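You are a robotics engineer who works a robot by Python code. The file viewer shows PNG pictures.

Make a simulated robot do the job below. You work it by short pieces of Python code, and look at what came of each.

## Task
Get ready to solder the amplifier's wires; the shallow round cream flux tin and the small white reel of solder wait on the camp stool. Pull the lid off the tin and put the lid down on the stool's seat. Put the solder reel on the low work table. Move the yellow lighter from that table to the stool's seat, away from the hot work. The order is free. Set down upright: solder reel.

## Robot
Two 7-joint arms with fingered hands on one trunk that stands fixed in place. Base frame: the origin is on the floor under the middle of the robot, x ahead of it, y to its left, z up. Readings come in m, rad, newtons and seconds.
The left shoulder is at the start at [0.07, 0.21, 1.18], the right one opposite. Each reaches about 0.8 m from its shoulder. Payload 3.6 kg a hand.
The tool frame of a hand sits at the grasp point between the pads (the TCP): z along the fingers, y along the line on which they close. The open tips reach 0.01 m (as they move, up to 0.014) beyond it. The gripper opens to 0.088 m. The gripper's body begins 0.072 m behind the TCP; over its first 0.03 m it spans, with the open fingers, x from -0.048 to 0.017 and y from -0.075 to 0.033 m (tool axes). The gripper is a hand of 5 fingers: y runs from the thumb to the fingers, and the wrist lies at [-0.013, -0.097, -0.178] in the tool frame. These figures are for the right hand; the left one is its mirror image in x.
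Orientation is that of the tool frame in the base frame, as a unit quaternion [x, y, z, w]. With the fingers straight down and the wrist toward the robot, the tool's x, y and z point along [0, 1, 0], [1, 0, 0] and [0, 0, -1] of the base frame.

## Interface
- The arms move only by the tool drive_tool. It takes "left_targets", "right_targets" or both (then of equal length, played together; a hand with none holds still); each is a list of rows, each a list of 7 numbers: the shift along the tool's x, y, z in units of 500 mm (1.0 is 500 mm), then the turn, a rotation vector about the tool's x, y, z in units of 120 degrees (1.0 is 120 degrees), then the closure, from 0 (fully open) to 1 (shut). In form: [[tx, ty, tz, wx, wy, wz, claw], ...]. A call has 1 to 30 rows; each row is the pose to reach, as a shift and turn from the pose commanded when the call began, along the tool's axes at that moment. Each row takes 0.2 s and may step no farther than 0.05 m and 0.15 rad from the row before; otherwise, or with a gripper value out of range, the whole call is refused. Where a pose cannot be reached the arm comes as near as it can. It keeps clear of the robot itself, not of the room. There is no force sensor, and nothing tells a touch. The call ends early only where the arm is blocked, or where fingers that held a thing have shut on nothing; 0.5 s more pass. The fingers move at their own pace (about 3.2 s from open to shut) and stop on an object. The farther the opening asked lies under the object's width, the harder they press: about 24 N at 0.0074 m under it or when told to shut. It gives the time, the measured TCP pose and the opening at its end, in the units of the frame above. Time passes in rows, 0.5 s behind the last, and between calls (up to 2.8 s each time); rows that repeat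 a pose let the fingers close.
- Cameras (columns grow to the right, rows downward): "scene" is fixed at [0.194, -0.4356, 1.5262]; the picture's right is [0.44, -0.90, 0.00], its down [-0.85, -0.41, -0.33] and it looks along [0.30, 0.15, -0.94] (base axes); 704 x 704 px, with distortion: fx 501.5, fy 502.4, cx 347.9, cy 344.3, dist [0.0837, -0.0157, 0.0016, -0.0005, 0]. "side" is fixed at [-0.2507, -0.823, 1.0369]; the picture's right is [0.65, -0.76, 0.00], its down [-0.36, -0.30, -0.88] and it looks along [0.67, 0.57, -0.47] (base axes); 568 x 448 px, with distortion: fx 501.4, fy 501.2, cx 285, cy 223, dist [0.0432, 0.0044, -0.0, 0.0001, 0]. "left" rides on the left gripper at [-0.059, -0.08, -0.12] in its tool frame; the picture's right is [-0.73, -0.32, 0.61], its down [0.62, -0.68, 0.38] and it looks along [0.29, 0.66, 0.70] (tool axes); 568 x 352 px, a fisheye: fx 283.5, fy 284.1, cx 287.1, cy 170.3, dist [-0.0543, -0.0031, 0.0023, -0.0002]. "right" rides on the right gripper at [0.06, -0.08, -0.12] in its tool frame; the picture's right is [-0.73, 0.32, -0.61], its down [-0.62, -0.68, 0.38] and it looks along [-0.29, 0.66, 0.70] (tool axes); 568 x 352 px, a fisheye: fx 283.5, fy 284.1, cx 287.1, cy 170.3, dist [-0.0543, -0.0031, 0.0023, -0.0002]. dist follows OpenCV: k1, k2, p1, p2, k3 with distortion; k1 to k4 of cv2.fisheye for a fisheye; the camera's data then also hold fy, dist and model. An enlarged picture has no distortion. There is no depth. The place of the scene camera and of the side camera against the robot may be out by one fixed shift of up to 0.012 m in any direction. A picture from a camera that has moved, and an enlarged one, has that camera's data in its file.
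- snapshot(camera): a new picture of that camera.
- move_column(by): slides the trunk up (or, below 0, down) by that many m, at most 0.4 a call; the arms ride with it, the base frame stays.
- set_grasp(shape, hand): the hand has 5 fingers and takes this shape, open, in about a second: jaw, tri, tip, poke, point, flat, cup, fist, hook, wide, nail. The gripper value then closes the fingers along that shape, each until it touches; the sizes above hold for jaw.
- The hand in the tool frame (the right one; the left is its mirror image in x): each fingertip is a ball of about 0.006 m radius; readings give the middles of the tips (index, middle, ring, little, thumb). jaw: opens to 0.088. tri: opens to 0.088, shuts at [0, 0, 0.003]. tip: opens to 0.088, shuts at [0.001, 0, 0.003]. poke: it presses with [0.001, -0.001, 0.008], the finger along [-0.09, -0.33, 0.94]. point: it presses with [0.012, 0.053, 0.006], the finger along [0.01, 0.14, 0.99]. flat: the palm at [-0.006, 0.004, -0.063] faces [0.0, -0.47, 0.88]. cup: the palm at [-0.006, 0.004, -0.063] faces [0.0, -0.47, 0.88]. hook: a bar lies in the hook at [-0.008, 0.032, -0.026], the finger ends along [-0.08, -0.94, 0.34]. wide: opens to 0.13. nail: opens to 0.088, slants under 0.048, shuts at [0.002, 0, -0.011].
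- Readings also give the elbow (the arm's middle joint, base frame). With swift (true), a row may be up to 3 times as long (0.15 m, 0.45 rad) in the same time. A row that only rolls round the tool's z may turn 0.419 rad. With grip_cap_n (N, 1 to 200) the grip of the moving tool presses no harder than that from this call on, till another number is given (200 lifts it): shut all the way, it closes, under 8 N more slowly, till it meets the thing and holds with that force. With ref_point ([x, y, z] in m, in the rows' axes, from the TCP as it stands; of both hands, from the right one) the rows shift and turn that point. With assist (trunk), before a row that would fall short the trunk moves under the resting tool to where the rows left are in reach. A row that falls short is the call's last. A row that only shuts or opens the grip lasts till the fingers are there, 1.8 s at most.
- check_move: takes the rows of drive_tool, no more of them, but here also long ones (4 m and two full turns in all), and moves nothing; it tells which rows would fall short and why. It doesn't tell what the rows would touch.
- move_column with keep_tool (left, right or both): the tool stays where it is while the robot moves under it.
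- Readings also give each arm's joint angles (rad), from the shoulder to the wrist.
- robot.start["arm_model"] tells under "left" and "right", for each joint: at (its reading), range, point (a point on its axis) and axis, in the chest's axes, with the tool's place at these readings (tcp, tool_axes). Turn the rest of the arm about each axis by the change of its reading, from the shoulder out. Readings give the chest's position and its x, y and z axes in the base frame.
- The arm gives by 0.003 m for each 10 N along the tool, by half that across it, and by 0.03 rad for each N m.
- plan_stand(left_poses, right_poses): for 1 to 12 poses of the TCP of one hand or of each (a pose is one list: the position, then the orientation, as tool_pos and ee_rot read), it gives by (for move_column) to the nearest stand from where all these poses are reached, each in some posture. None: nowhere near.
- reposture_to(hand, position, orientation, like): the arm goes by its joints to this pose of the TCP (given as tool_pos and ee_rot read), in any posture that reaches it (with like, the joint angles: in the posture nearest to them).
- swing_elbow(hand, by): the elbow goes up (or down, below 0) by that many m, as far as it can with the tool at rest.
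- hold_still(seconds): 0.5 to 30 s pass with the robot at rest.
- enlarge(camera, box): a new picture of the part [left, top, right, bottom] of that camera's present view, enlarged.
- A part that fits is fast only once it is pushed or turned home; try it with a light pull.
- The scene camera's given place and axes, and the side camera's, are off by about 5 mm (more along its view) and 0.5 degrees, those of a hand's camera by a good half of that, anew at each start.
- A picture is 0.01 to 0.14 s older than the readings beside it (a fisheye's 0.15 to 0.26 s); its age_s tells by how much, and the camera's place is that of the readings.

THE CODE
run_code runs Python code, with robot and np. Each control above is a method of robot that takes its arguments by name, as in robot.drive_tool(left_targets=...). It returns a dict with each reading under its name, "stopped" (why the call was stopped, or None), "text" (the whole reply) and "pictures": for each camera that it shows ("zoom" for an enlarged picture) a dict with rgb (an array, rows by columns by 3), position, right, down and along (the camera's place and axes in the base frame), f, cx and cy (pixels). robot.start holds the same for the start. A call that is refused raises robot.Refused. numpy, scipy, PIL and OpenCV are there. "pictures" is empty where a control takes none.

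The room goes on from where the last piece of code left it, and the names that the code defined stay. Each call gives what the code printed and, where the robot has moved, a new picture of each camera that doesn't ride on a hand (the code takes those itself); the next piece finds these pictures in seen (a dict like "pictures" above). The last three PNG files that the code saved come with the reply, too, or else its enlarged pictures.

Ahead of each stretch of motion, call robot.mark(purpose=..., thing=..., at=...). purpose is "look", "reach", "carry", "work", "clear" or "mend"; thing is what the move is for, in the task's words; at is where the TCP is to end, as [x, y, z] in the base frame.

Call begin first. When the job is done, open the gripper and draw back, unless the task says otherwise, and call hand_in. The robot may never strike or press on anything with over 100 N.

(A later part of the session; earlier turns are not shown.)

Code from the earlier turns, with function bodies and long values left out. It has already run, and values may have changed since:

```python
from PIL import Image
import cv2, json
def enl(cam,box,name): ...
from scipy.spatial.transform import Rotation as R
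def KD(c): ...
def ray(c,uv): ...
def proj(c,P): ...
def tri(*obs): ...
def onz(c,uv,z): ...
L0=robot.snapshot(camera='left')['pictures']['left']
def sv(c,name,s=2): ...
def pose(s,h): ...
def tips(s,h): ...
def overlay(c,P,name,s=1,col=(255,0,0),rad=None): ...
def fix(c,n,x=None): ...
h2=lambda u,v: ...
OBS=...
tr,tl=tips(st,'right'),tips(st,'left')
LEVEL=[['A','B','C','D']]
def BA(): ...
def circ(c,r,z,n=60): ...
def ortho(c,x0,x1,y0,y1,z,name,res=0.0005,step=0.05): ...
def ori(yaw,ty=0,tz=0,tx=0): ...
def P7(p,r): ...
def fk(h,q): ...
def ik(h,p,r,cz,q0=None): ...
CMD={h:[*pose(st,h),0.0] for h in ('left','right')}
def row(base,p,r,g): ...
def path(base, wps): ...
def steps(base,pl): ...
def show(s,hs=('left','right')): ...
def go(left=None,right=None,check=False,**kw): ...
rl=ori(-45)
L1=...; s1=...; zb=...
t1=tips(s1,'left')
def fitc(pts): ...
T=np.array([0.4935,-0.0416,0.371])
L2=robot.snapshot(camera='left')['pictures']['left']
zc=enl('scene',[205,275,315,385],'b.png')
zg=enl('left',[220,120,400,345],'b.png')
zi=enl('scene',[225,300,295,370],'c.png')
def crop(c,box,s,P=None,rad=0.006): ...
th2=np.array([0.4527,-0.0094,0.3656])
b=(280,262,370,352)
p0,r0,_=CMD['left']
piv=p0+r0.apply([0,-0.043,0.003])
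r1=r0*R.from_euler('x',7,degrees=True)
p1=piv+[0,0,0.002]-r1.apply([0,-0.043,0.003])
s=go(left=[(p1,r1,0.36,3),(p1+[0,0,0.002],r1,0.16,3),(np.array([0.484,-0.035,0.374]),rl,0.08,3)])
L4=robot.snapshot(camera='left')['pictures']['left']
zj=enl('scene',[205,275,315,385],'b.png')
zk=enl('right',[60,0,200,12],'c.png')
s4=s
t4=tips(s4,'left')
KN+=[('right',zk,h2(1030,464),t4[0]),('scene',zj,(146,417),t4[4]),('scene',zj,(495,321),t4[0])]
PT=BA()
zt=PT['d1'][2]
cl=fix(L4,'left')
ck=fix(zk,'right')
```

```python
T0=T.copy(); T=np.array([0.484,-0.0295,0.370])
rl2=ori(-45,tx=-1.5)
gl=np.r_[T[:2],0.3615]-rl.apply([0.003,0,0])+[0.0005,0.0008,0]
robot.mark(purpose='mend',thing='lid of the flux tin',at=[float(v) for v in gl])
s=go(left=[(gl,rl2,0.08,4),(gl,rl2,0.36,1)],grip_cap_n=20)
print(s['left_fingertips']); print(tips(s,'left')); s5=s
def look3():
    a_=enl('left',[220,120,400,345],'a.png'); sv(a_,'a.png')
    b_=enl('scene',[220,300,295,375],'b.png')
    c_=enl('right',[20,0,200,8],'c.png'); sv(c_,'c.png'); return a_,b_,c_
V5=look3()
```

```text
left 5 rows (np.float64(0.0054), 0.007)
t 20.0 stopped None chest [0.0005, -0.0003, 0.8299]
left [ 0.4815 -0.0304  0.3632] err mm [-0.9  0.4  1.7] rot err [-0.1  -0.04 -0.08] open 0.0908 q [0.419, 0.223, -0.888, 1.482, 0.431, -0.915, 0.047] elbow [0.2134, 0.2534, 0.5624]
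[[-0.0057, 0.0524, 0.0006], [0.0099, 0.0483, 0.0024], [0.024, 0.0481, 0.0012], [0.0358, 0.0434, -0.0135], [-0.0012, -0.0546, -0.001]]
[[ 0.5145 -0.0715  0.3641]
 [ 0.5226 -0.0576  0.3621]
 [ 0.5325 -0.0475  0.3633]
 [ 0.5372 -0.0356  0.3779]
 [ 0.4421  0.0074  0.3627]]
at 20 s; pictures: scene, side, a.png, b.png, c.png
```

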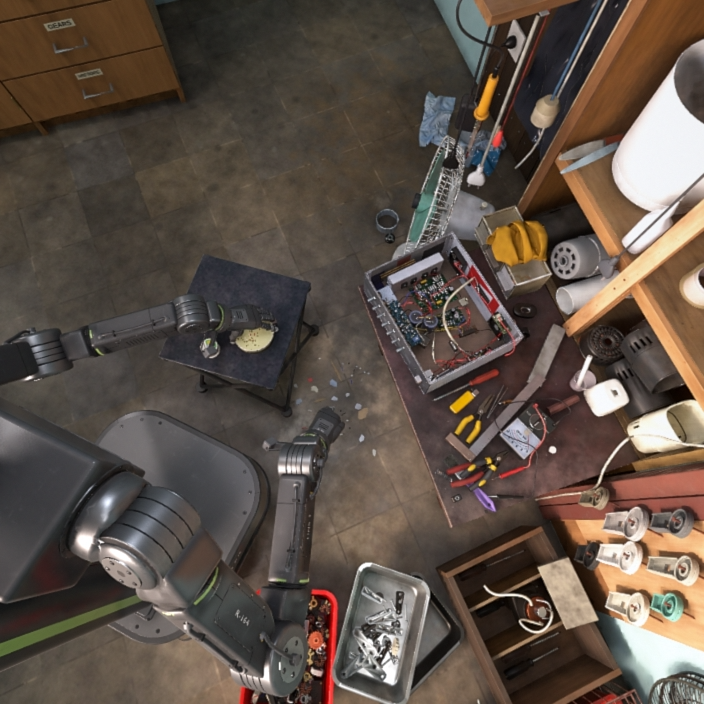

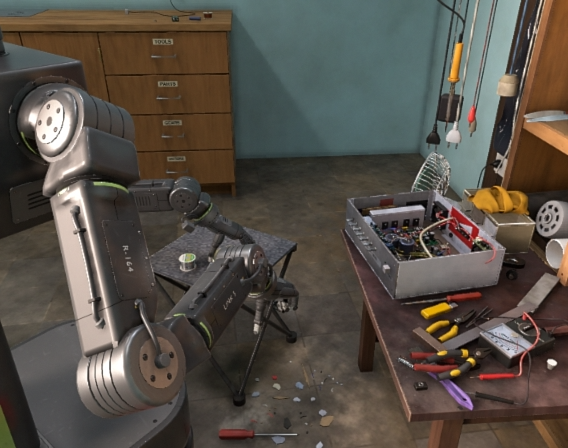

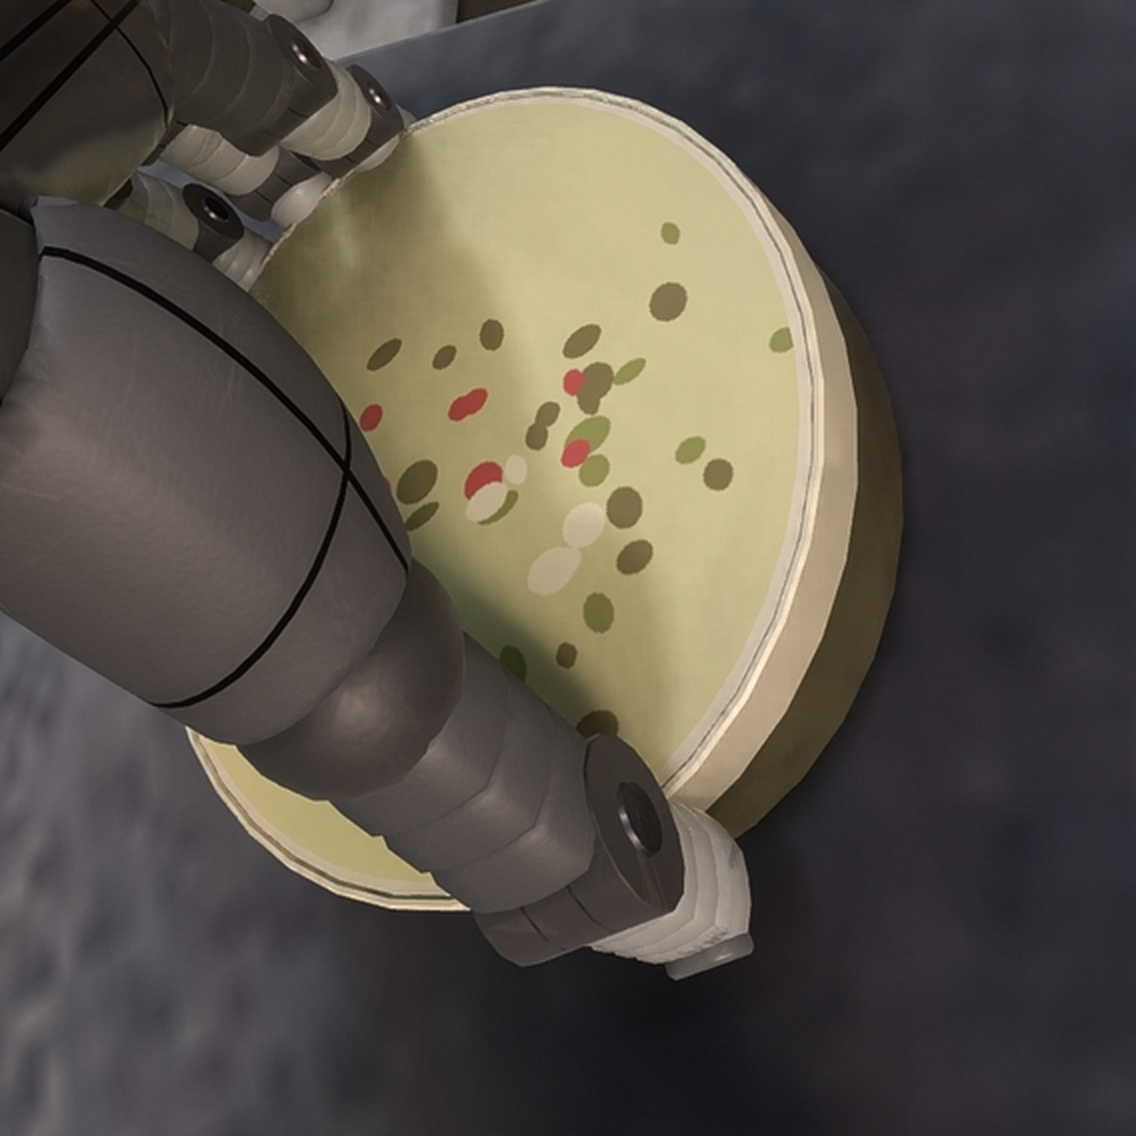

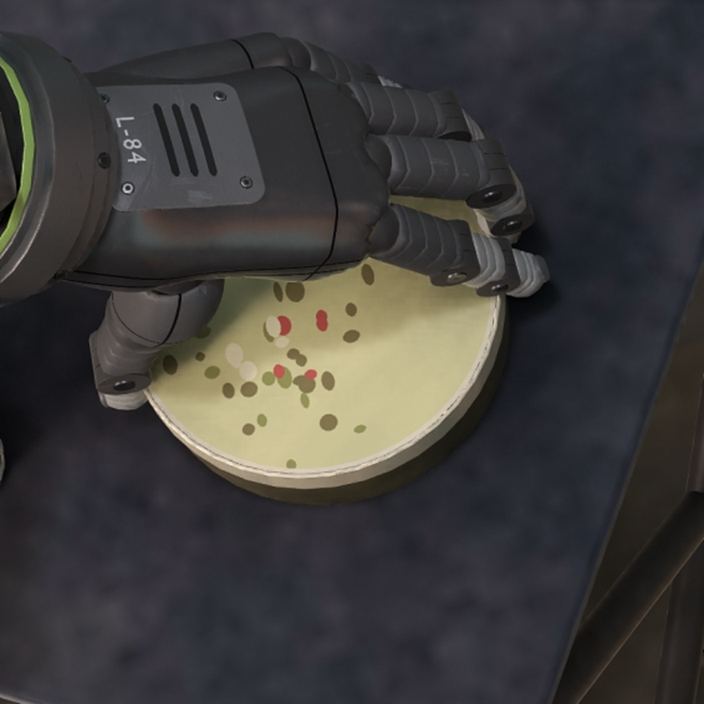

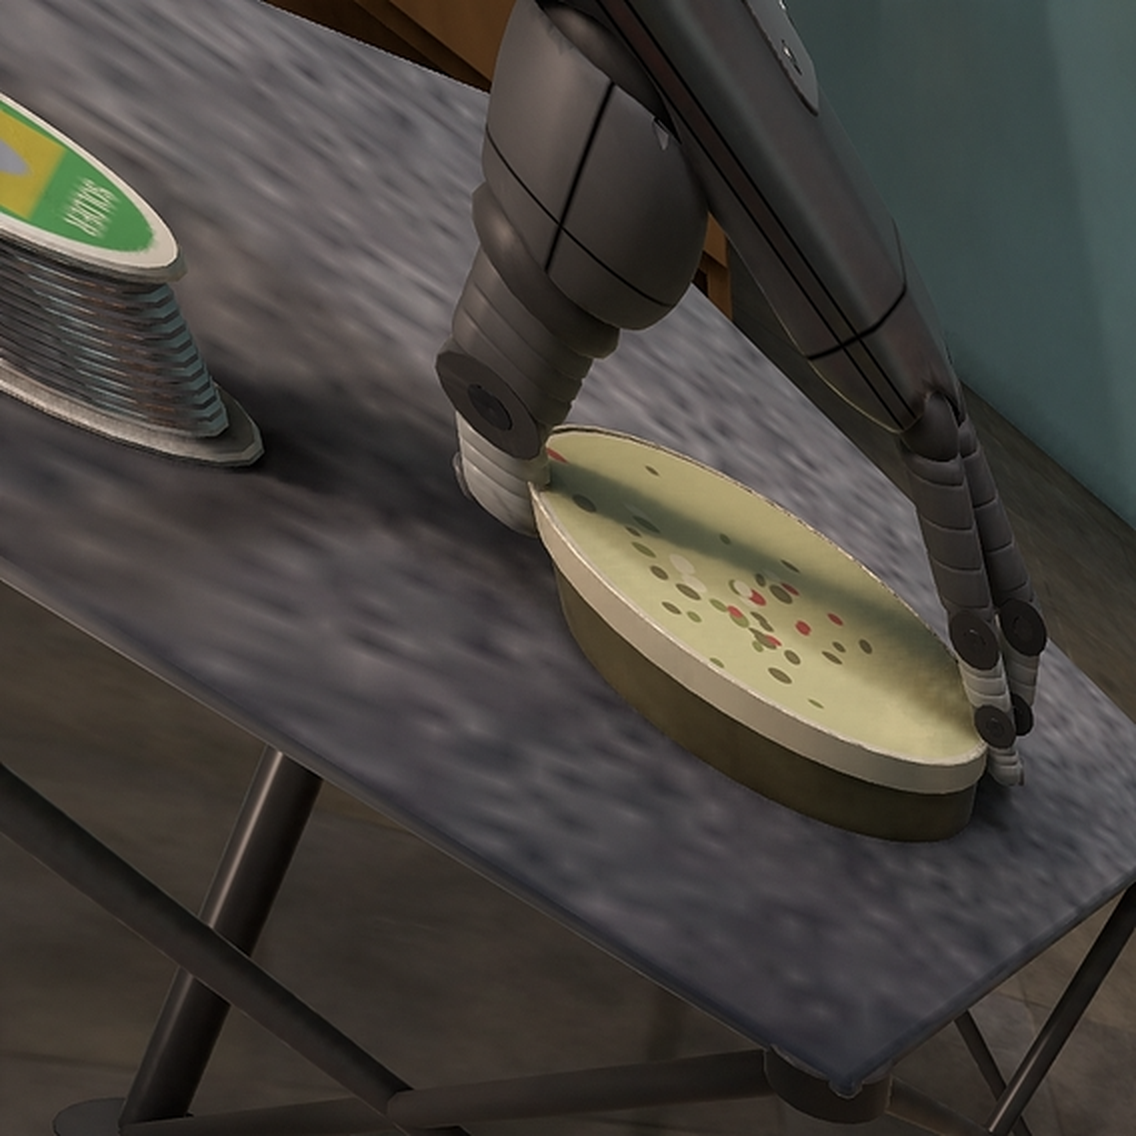

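```python
robot.mark(purpose='work',thing='lid of the flux tin',at=[float(v) for v in gl+[0,0,0.006]])
s=go(left=[(gl+[0,0,0.006],rl2,0.36,3)])
print(s['left_fingertips']); print(tips(s,'left')); s6=s
V6=look3()
```

```text
left 3 rows (np.float64(0.002), 0.0)
t 21.2 stopped None chest [0.0009, -0.0005, 0.8298]
left [ 0.4813 -0.0323  0.3681] err mm [-1.1 -1.5  0.6] rot err [ 0.03  0.26 -0.08] open 0.0877 q [0.424, 0.223, -0.887, 1.494, 0.431, -0.937, 0.054] elbow [0.2127, 0.2563, 0.5599]
[[-0.006, 0.0512, 0.0012], [0.0099, 0.0483, 0.0024], [0.0227, 0.0477, 0.0002], [0.0359, 0.0429, -0.0129], [-0.0012, -0.0543, -0.0008]]
[[ 0.5132 -0.0728  0.3681]
 [ 0.5224 -0.0595  0.3668]
 [ 0.5311 -0.05    0.3689]
 [ 0.5368 -0.0371  0.3819]
 [ 0.4421  0.0053  0.3677]]
at 21 s; pictures: scene, side, a.png, b.png, c.png
```

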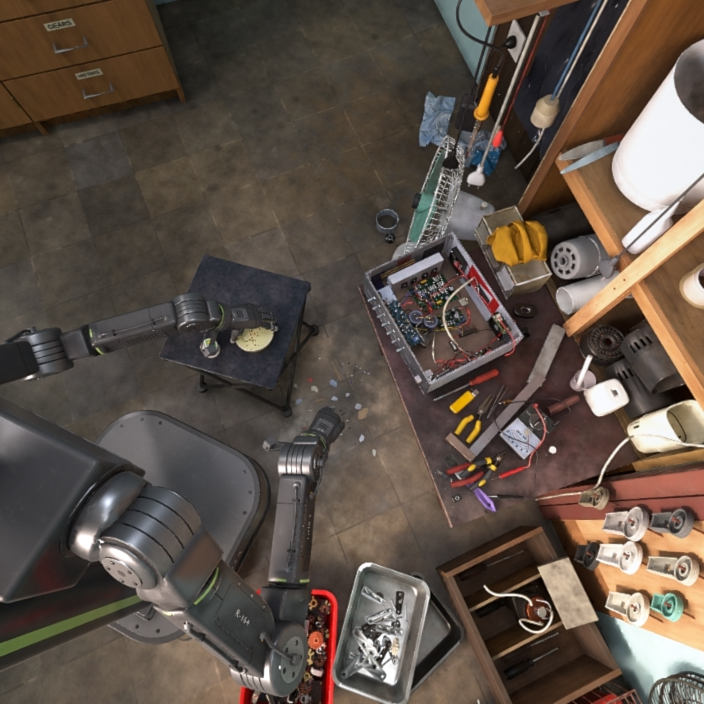

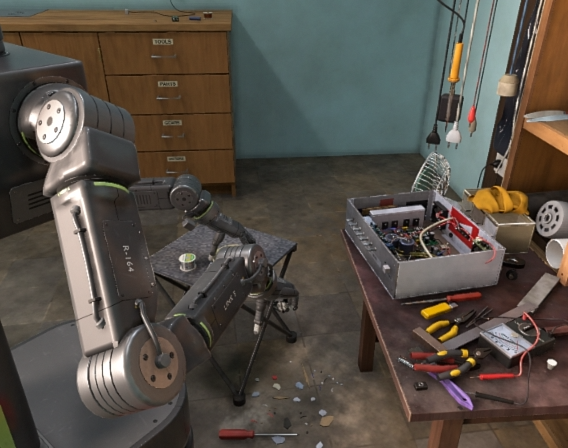

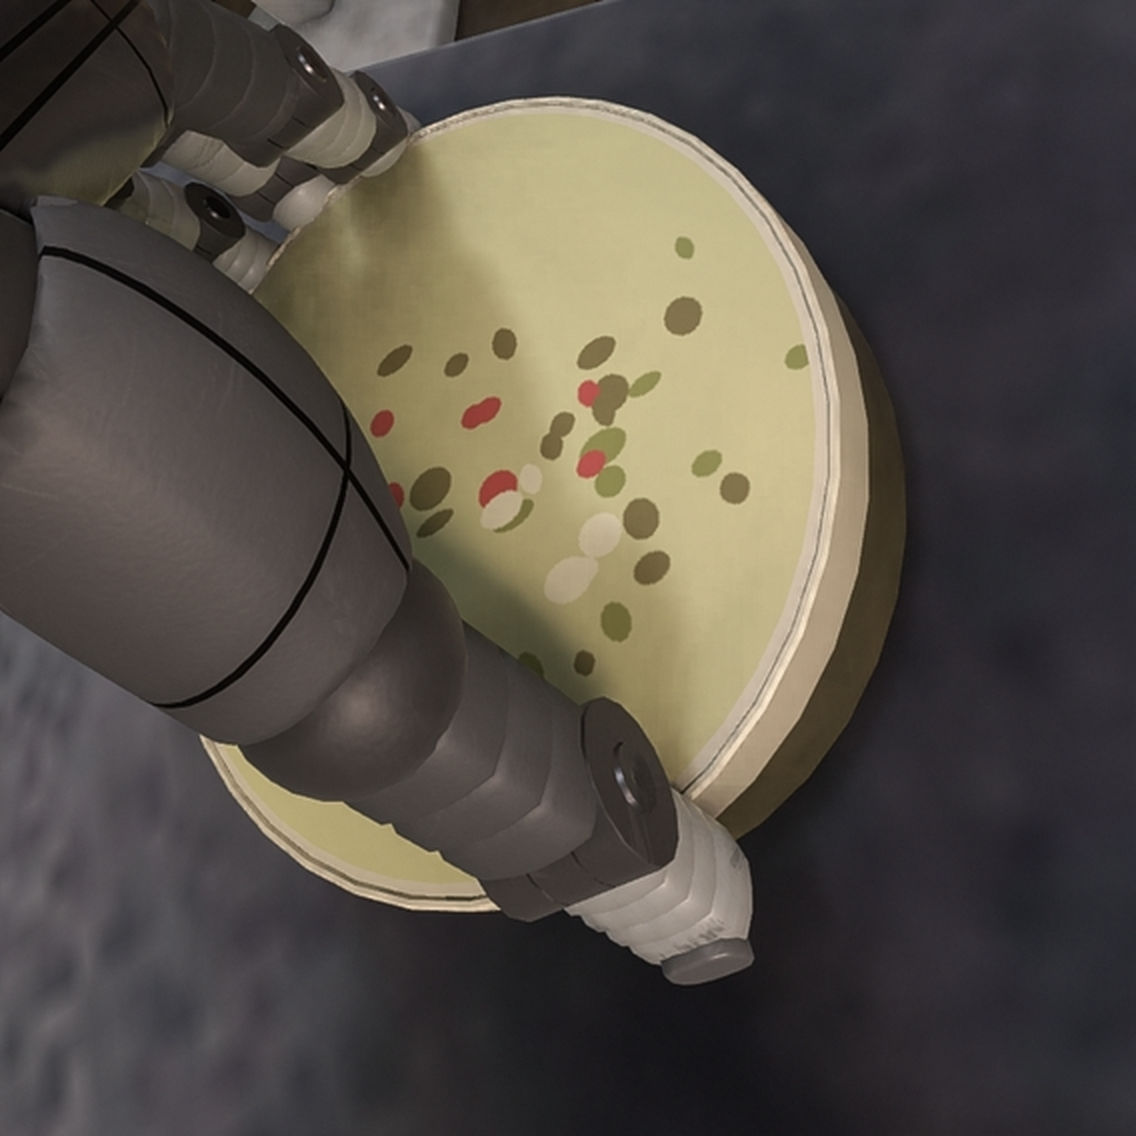

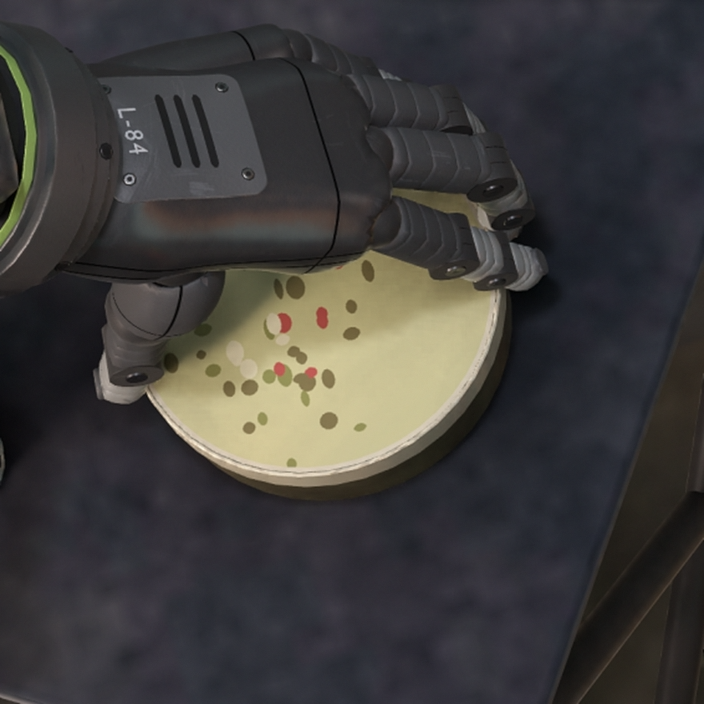

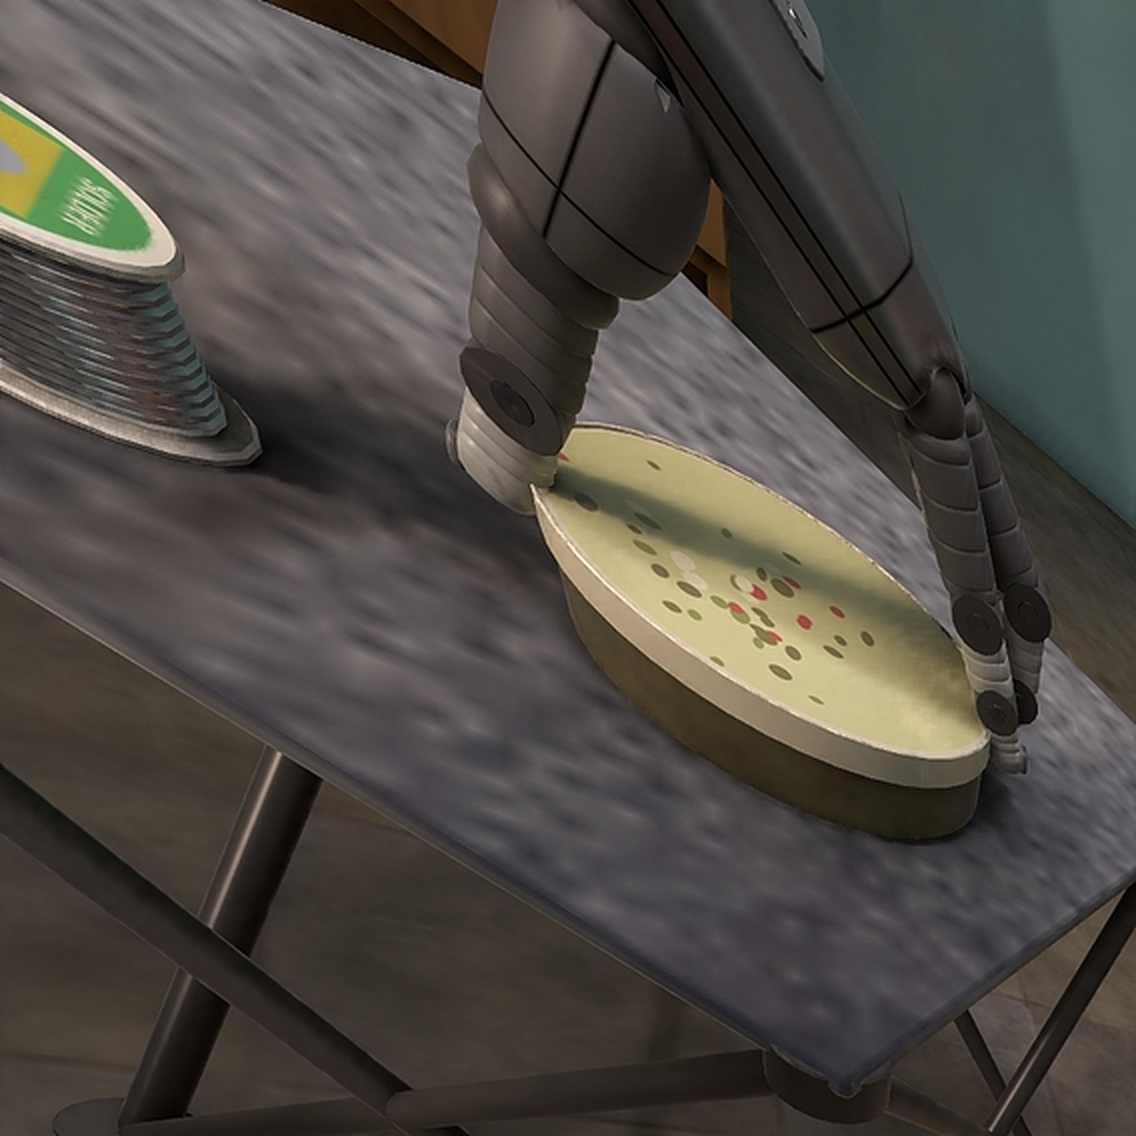

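```python
b=(255,195,525,435)
Image.fromarray(np.hstack([crop(V5[2],b,3),crop(V6[2],b,3)])).save('a.png')
zm=enl('right',[60,0,200,12],'c.png')
b=(60,0,560,340)
Image.fromarray(np.vstack([crop(zk,b,2),crop(zm,b,2)])).save('b.png')
for V,pp in ((V5,[((329,422),(668,301)),((360,429),(670,233)),((291,464),(781,340)),((368,274),(384,354)),((200,357),(566,654))]),(V6,[((329,420.5),(683,315)),((360,427),(684,247)),((291.5,463),(796,356)),((368.5,271),(394,360)),((201.5,355),(584,662))])):
    print([tri((fix(V[1],'scene'),a_),(fix(V[0],'left'),h2(*b_)))[0] for a_,b_ in pp])
import os; os.remove('c.png')
```

```text
[array([ 0.4541, -0.0481,  0.3701]), array([ 0.4559, -0.0563,  0.3703]), array([ 0.4397, -0.045 ,  0.3702]), array([ 0.4943, -0.037 ,  0.3704]), array([ 0.4551, -0.0089,  0.37  ])]
[array([ 0.4544, -0.0481,  0.3714]), array([ 0.4563, -0.0563,  0.3718]), array([ 0.4402, -0.0451,  0.371 ]), array([ 0.4947, -0.0372,  0.3731]), array([ 0.4558, -0.0089,  0.3707])]
at 21 s; pictures: a.png, b.png
```

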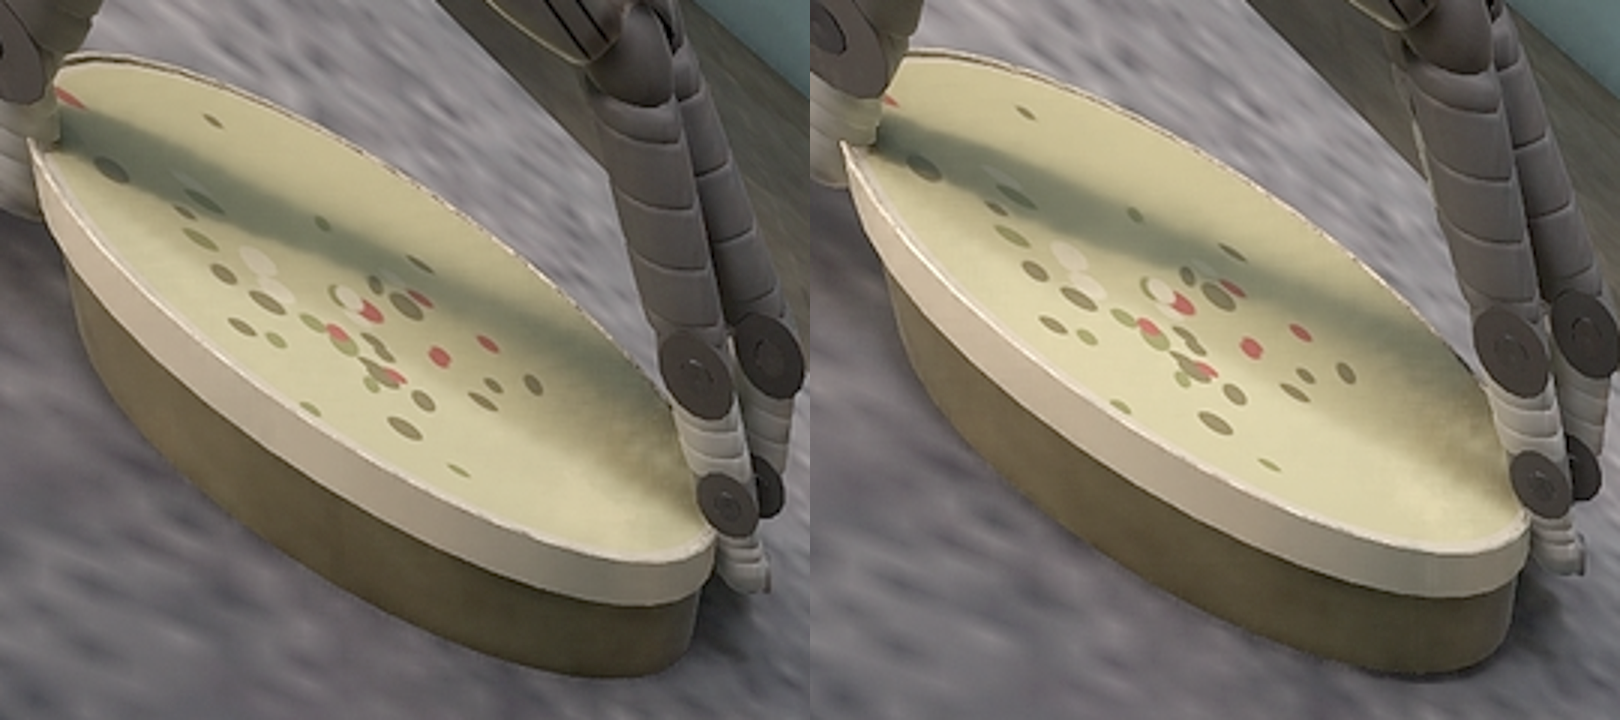

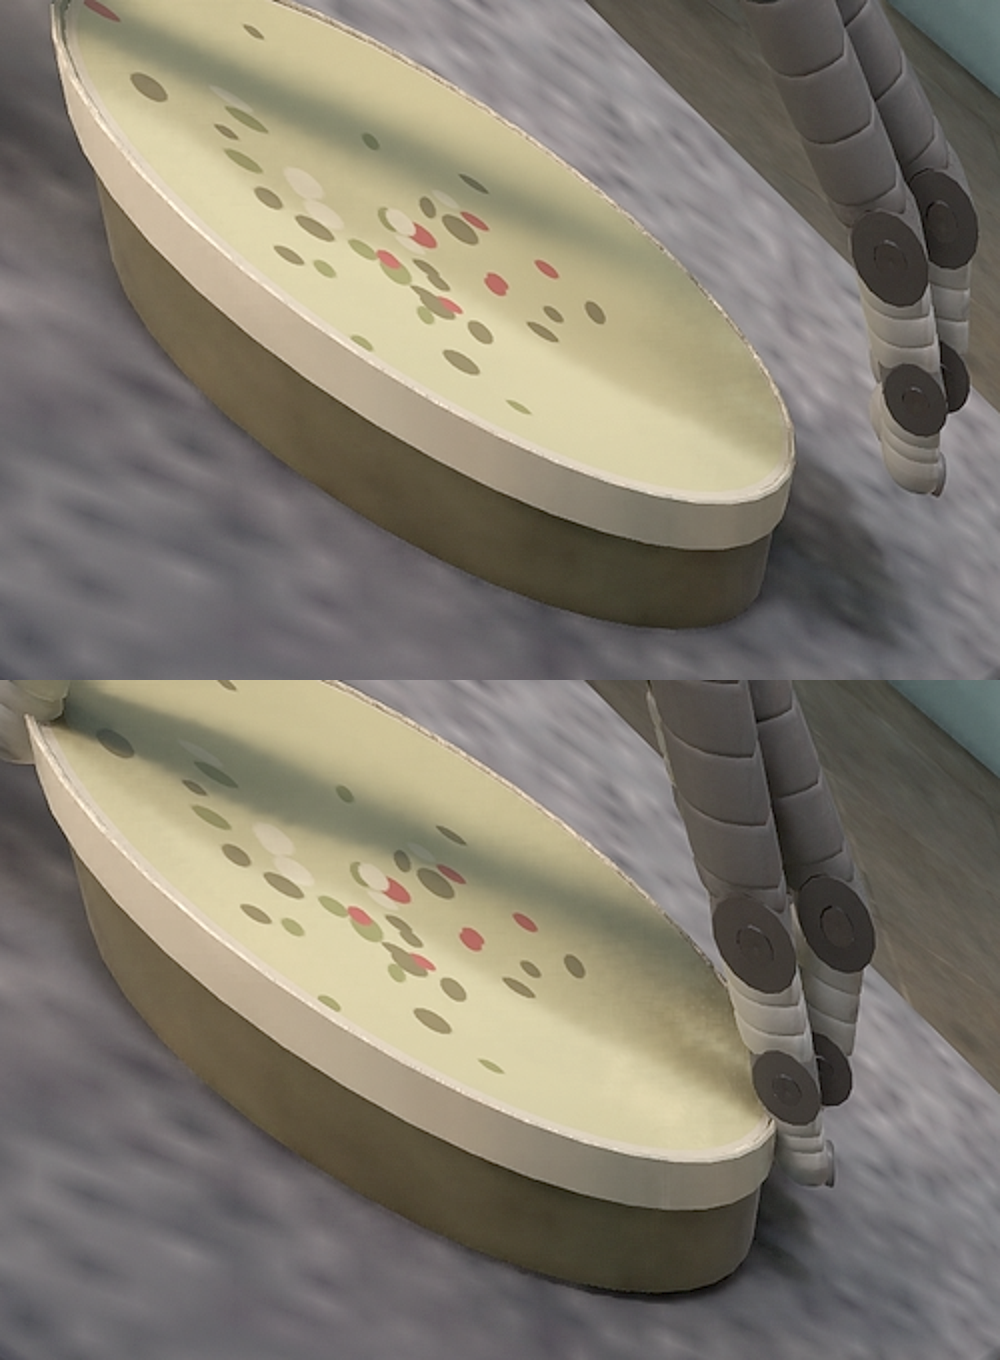

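```python
robot.mark(purpose='work',thing='lid of the flux tin',at=[float(v) for v in gl+[0,0,0.011]])
s=go(left=[(gl+[0,0,0.011],rl2,0.36,3)])
print(s['left_fingertips']); print(tips(s,'left')); s7=s
V7=look3()
```

```text
left 3 rows (np.float64(0.0017), 0.0)
t 22.4 stopped None chest [0.0002, -0.0007, 0.8301]
left [ 0.4832 -0.0335  0.3764] err mm [ 0.8 -2.7  3.9] rot err [0.28 0.24 0.03] open 0.079 q [0.436, 0.218, -0.885, 1.506, 0.433, -0.963, 0.059] elbow [0.2152, 0.2518, 0.5613]
[[-0.0045, 0.0437, 0.0044], [0.0094, 0.0436, 0.0037], [0.0215, 0.0428, 0.0003], [0.0359, 0.0429, -0.0129], [0.0042, -0.0471, 0.0013]]
[[ 0.511  -0.0676  0.3729]
 [ 0.5207 -0.0577  0.3736]
 [ 0.5287 -0.0485  0.377 ]
 [ 0.5387 -0.0382  0.3902]
 [ 0.4529  0.0027  0.3742]]
at 22 s; pictures: scene, side, a.png, b.png, c.png
```

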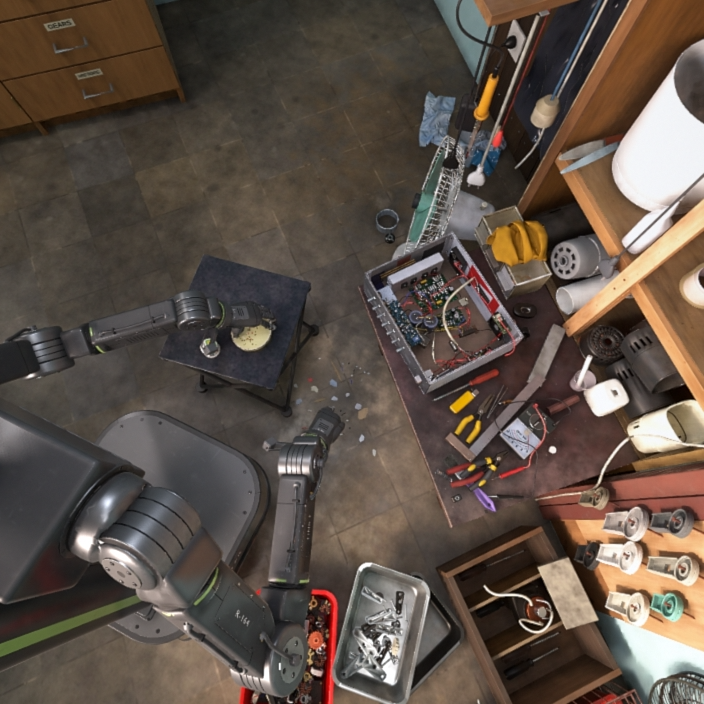

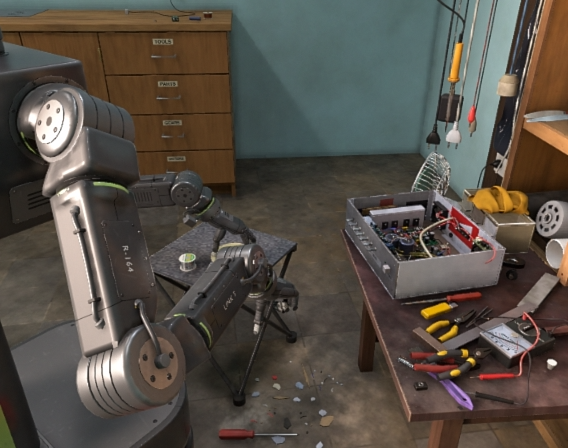

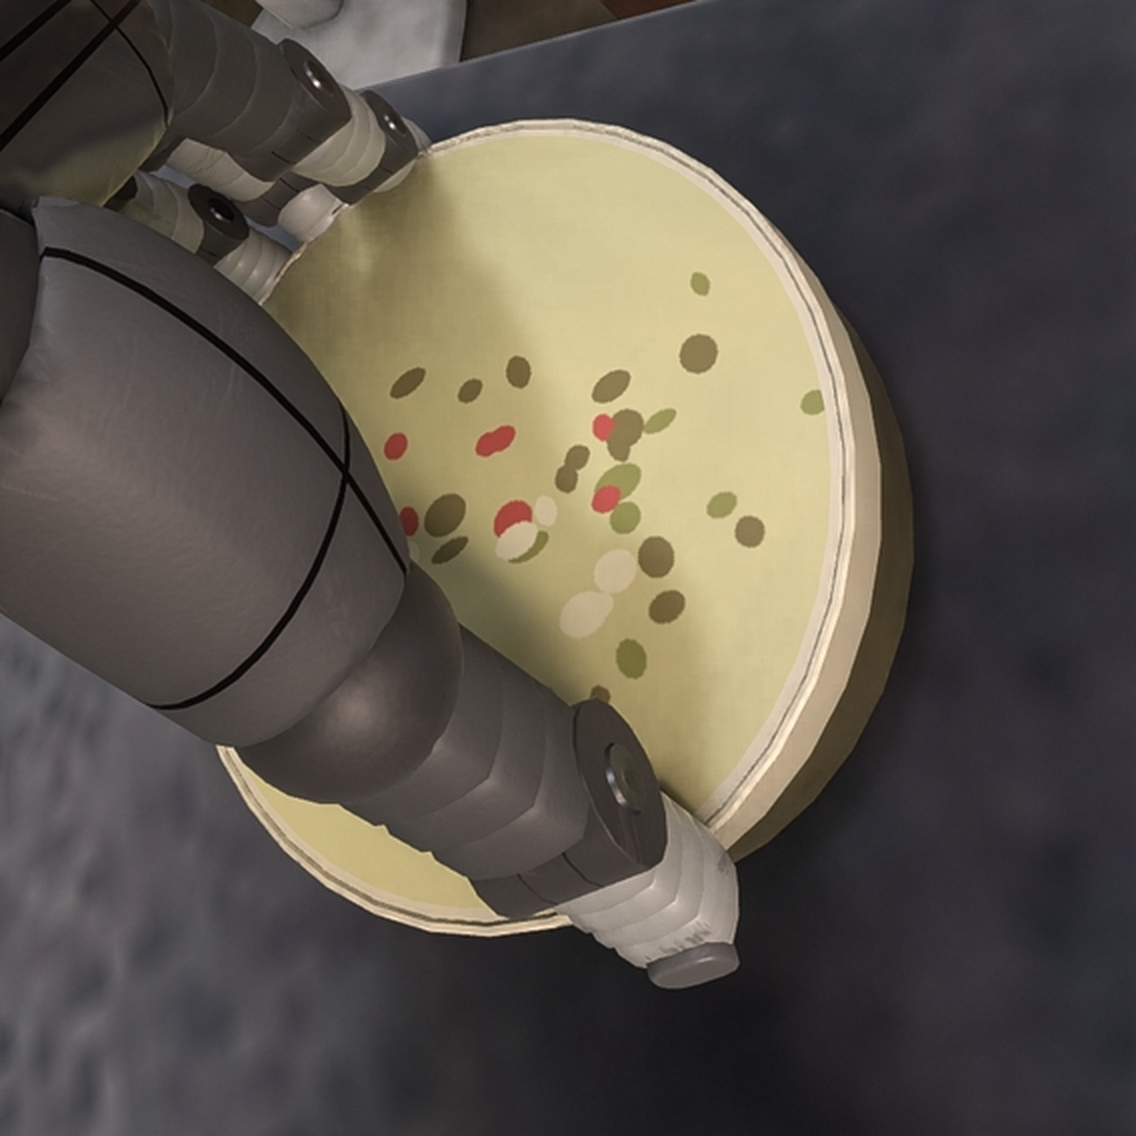

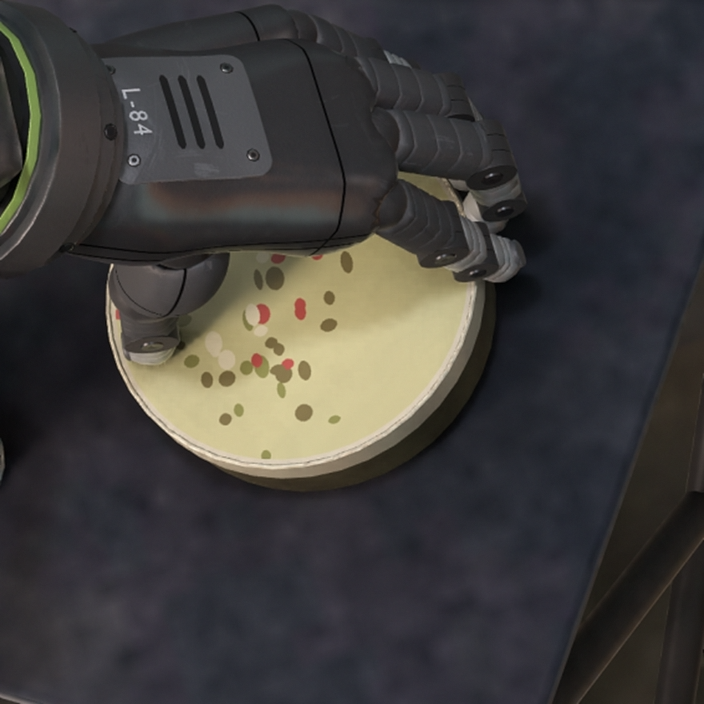

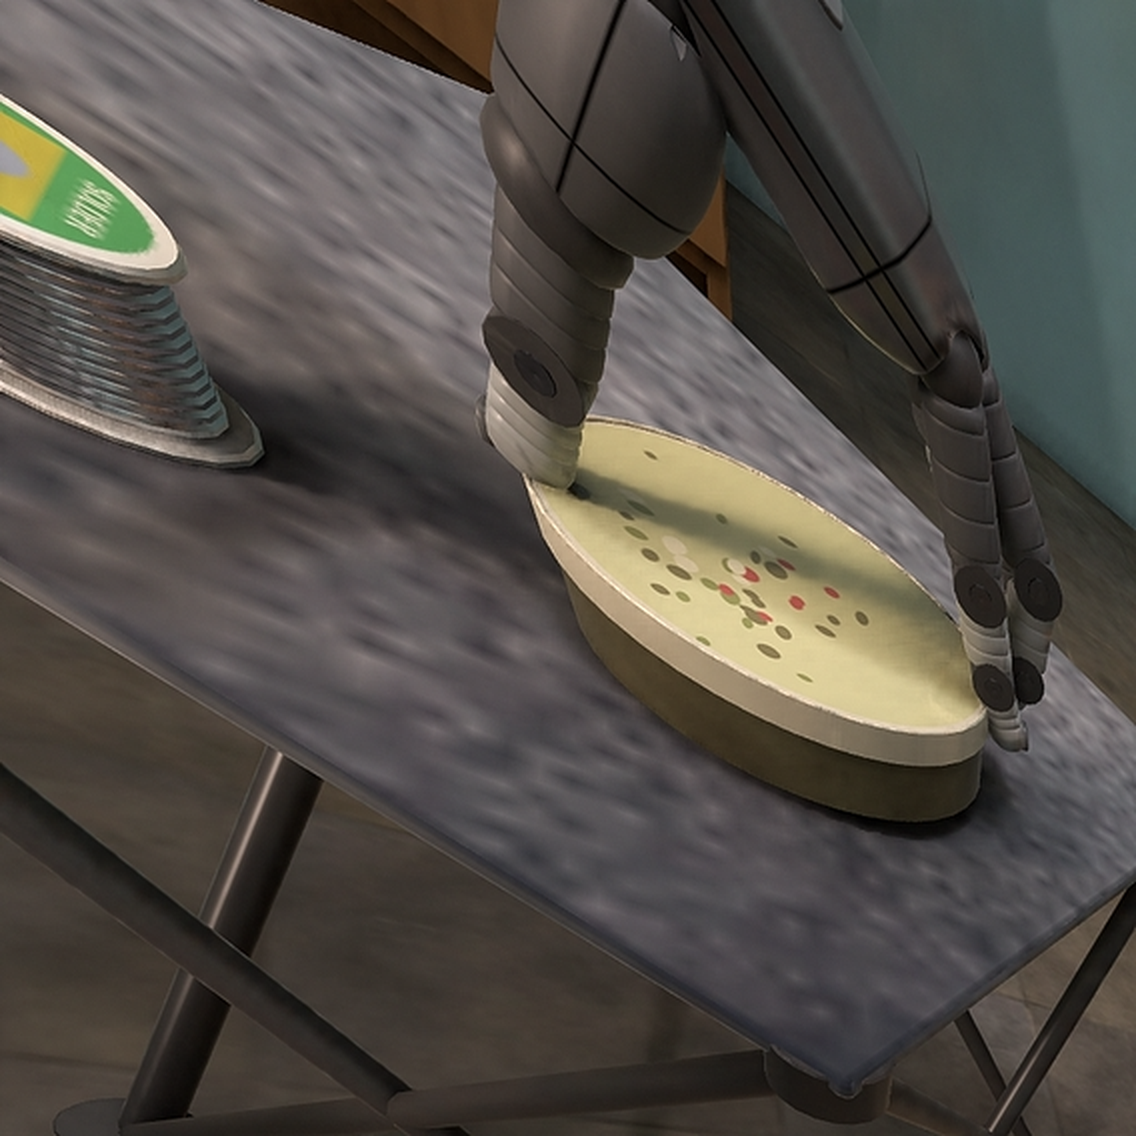

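```python
def intool(s_,h,P): p,r=pose(s_,h); return r.inv().apply(P-p)
for nm,V,s_,pp in (('V5',V5,s5,[((122,385),(640,820)),((102,396),(712,957)),((497,287),(376,92)),((456,275),(305,50))]),('V6',V6,s6,[((135,377),(634,778)),((98,385),(708,960)),((496,282),(379,100)),((454,270),(309,62))])):
    print(nm,[intool(s_,'left',tri((fix(V[1],'scene'),a_),(fix(V[0],'left'),h2(*b_)))[0]) for a_,b_ in pp])
def onx(c,uv,s_,h,x):
    p,r=pose(s_,h); o,d=ray(c,uv); o=r.inv().apply(o-p); d=r.inv().apply(d); return o+d*(x-o[0])/d[0]
print('free 0.12: thumb IP',onx(fix(zb,'side'),h2(405,426),s1,'left',-0.008),'nail',onx(fix(zb,'side'),h2(344,458),s1,'left',0),'MCP',onx(fix(zb,'side'),h2(459,338),s1,'left',0))
print(' idx DIP',onx(fix(zk,'right'),h2(1037,398),s4,'left',-0.011),'PIP',onx(fix(zk,'right'),h2(1010,256),s4,'left',-0.012),'mid DIP',onx(fix(zk,'right'),h2(1062,378),s4,'left',0.004),'PIP',onx(fix(zk,'right'),h2(1061,217),s4,'left',0.003))
print('V6 mid DIP',onx(fix(V6[2],'right'),h2(1018,702),s6,'left',0.004),'PIP',onx(fix(V6[2],'right'),h2(1029,612),s6,'left',0.003))
V8=look3()
r_=robot.snapshot(camera='left'); print({k:v for k,v in r_.items() if k!='pictures'})
```

```text
V5 [array([-0.0089, -0.0534, -0.0184]), array([-0.0019, -0.0619, -0.0003]), array([-0.0138,  0.0454, -0.0149]), array([-0.0154,  0.0375, -0.0343])]
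V6 [array([-0.0076, -0.0506, -0.0169]), array([ 0.0008, -0.0627,  0.0003]), array([-0.0118,  0.0443, -0.0138]), array([-0.0133,  0.0361, -0.0331])]
free 0.12: thumb IP [-0.008  -0.0537 -0.025 ] nail [ 0.     -0.0719 -0.0108] MCP [ 0.     -0.0377 -0.0478]
 idx DIP [-0.011   0.0614 -0.0217] PIP [-0.012   0.0514 -0.04  ] mid DIP [ 0.004   0.069  -0.0211] PIP [ 0.003   0.0615 -0.0448]
V6 mid DIP [ 0.004   0.0534 -0.0108] PIP [ 0.003   0.0519 -0.0356]
{'stopped': None, 'text': 'taken', 'taken': ''}
at 22 s; pictures: a.png, b.png, c.png
```

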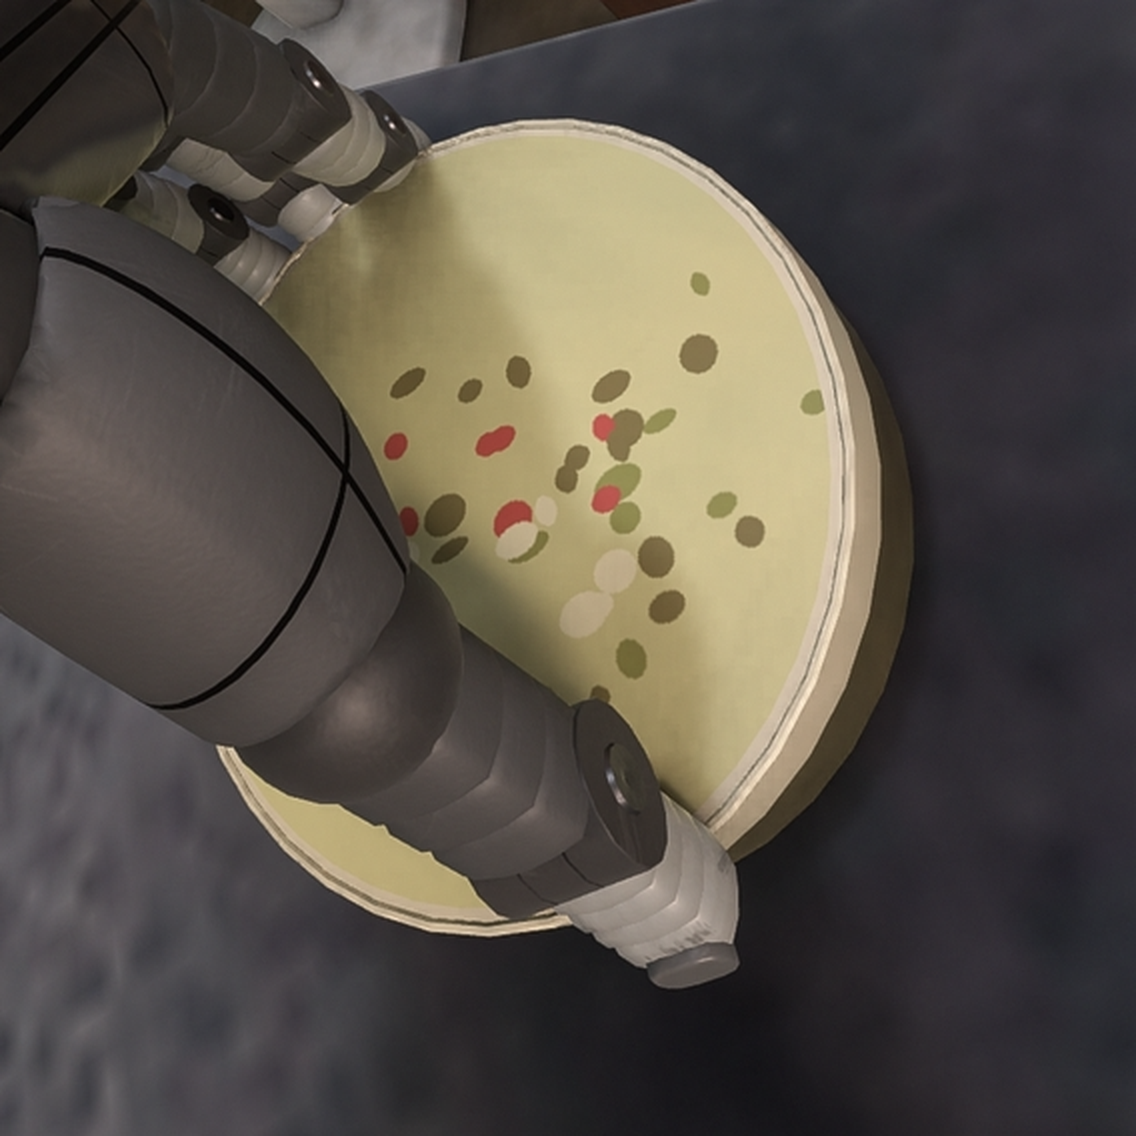

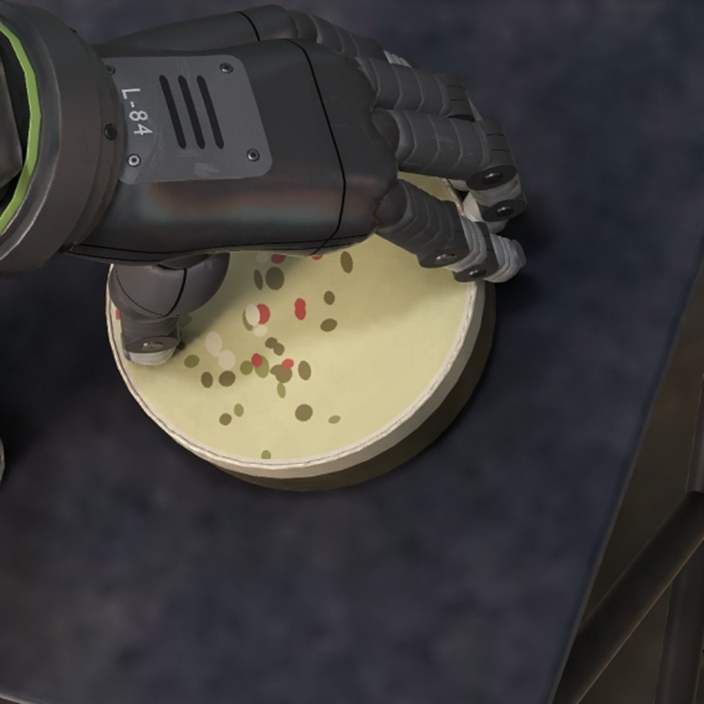

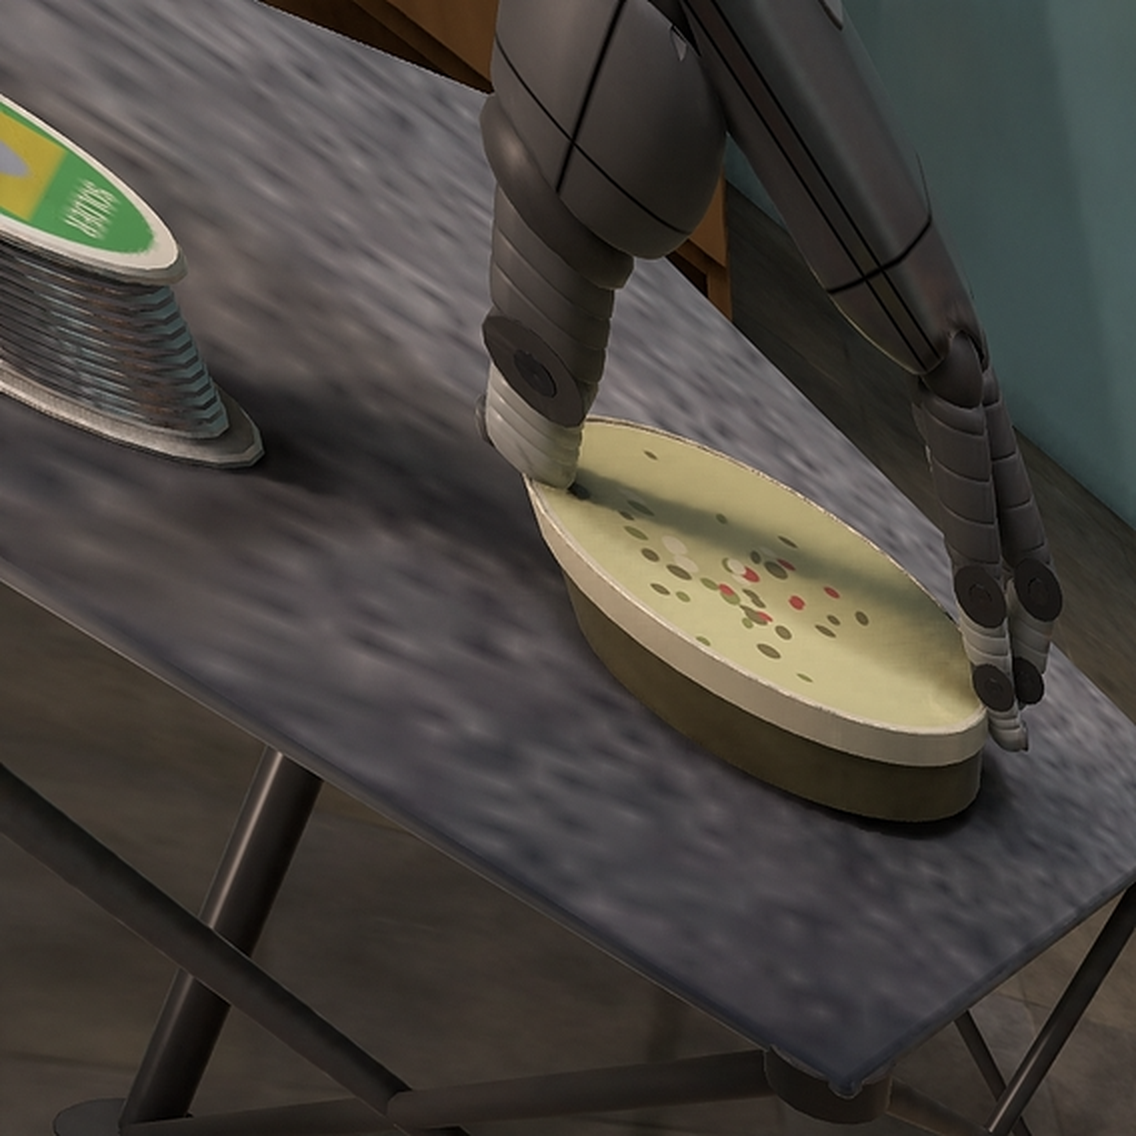

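```python
cV=fix(V7[1],'scene')
Tn=T0[:2]+ (onz(cV,(304,412.5),0.3735)-PT['d3'])[:2]+[0.001,0.0]; print(Tn)
rl3=ori(-45,tx=-7)
pm=np.r_[Tn,0.370]-rl3.apply([0.003,-0.001,-0.0125])
robot.mark(purpose='mend',thing='lid of the flux tin',at=[float(v) for v in pm])
p0,r0,_=CMD['left']
r1=ori(-45,tx=1.5)
s=go(left=[(p0+[0,0,-0.0005],r1,0.14,2),(pm+[0,0,0.014],ori(-45,tx=-3),0.02,3)])
print(s['left_fingertips']); print(tips(s,'left')); s8=s
V8=look3()
```

```text
[ 0.4805 -0.0201]
left 5 rows (np.float64(0.0036), 0.026)
t 24.1 stopped None chest [0.0009, -0.0004, 0.8298]
left [ 0.4811 -0.0231  0.3713] err mm [ 0.9  0.9 -0.4] rot err [ 0.06 -0.1  -0.07] open 0.1282 q [0.403, 0.257, -0.876, 1.536, 0.435, -0.911, 0.047] elbow [0.2073, 0.2638, 0.5565]
[[-0.0048, 0.0684, -0.0123], [0.0098, 0.069, -0.0099], [0.0223, 0.0695, -0.0119], [0.0385, 0.0627, -0.0296], [0.0001, -0.0704, -0.012]]
[[ 0.5255 -0.0744  0.3872]
 [ 0.5363 -0.0646  0.3848]
 [ 0.5454 -0.0561  0.3869]
 [ 0.5514 -0.0392  0.4042]
 [ 0.4311  0.0272  0.3796]]
at 24 s; pictures: scene, side, a.png, b.png, c.png
```

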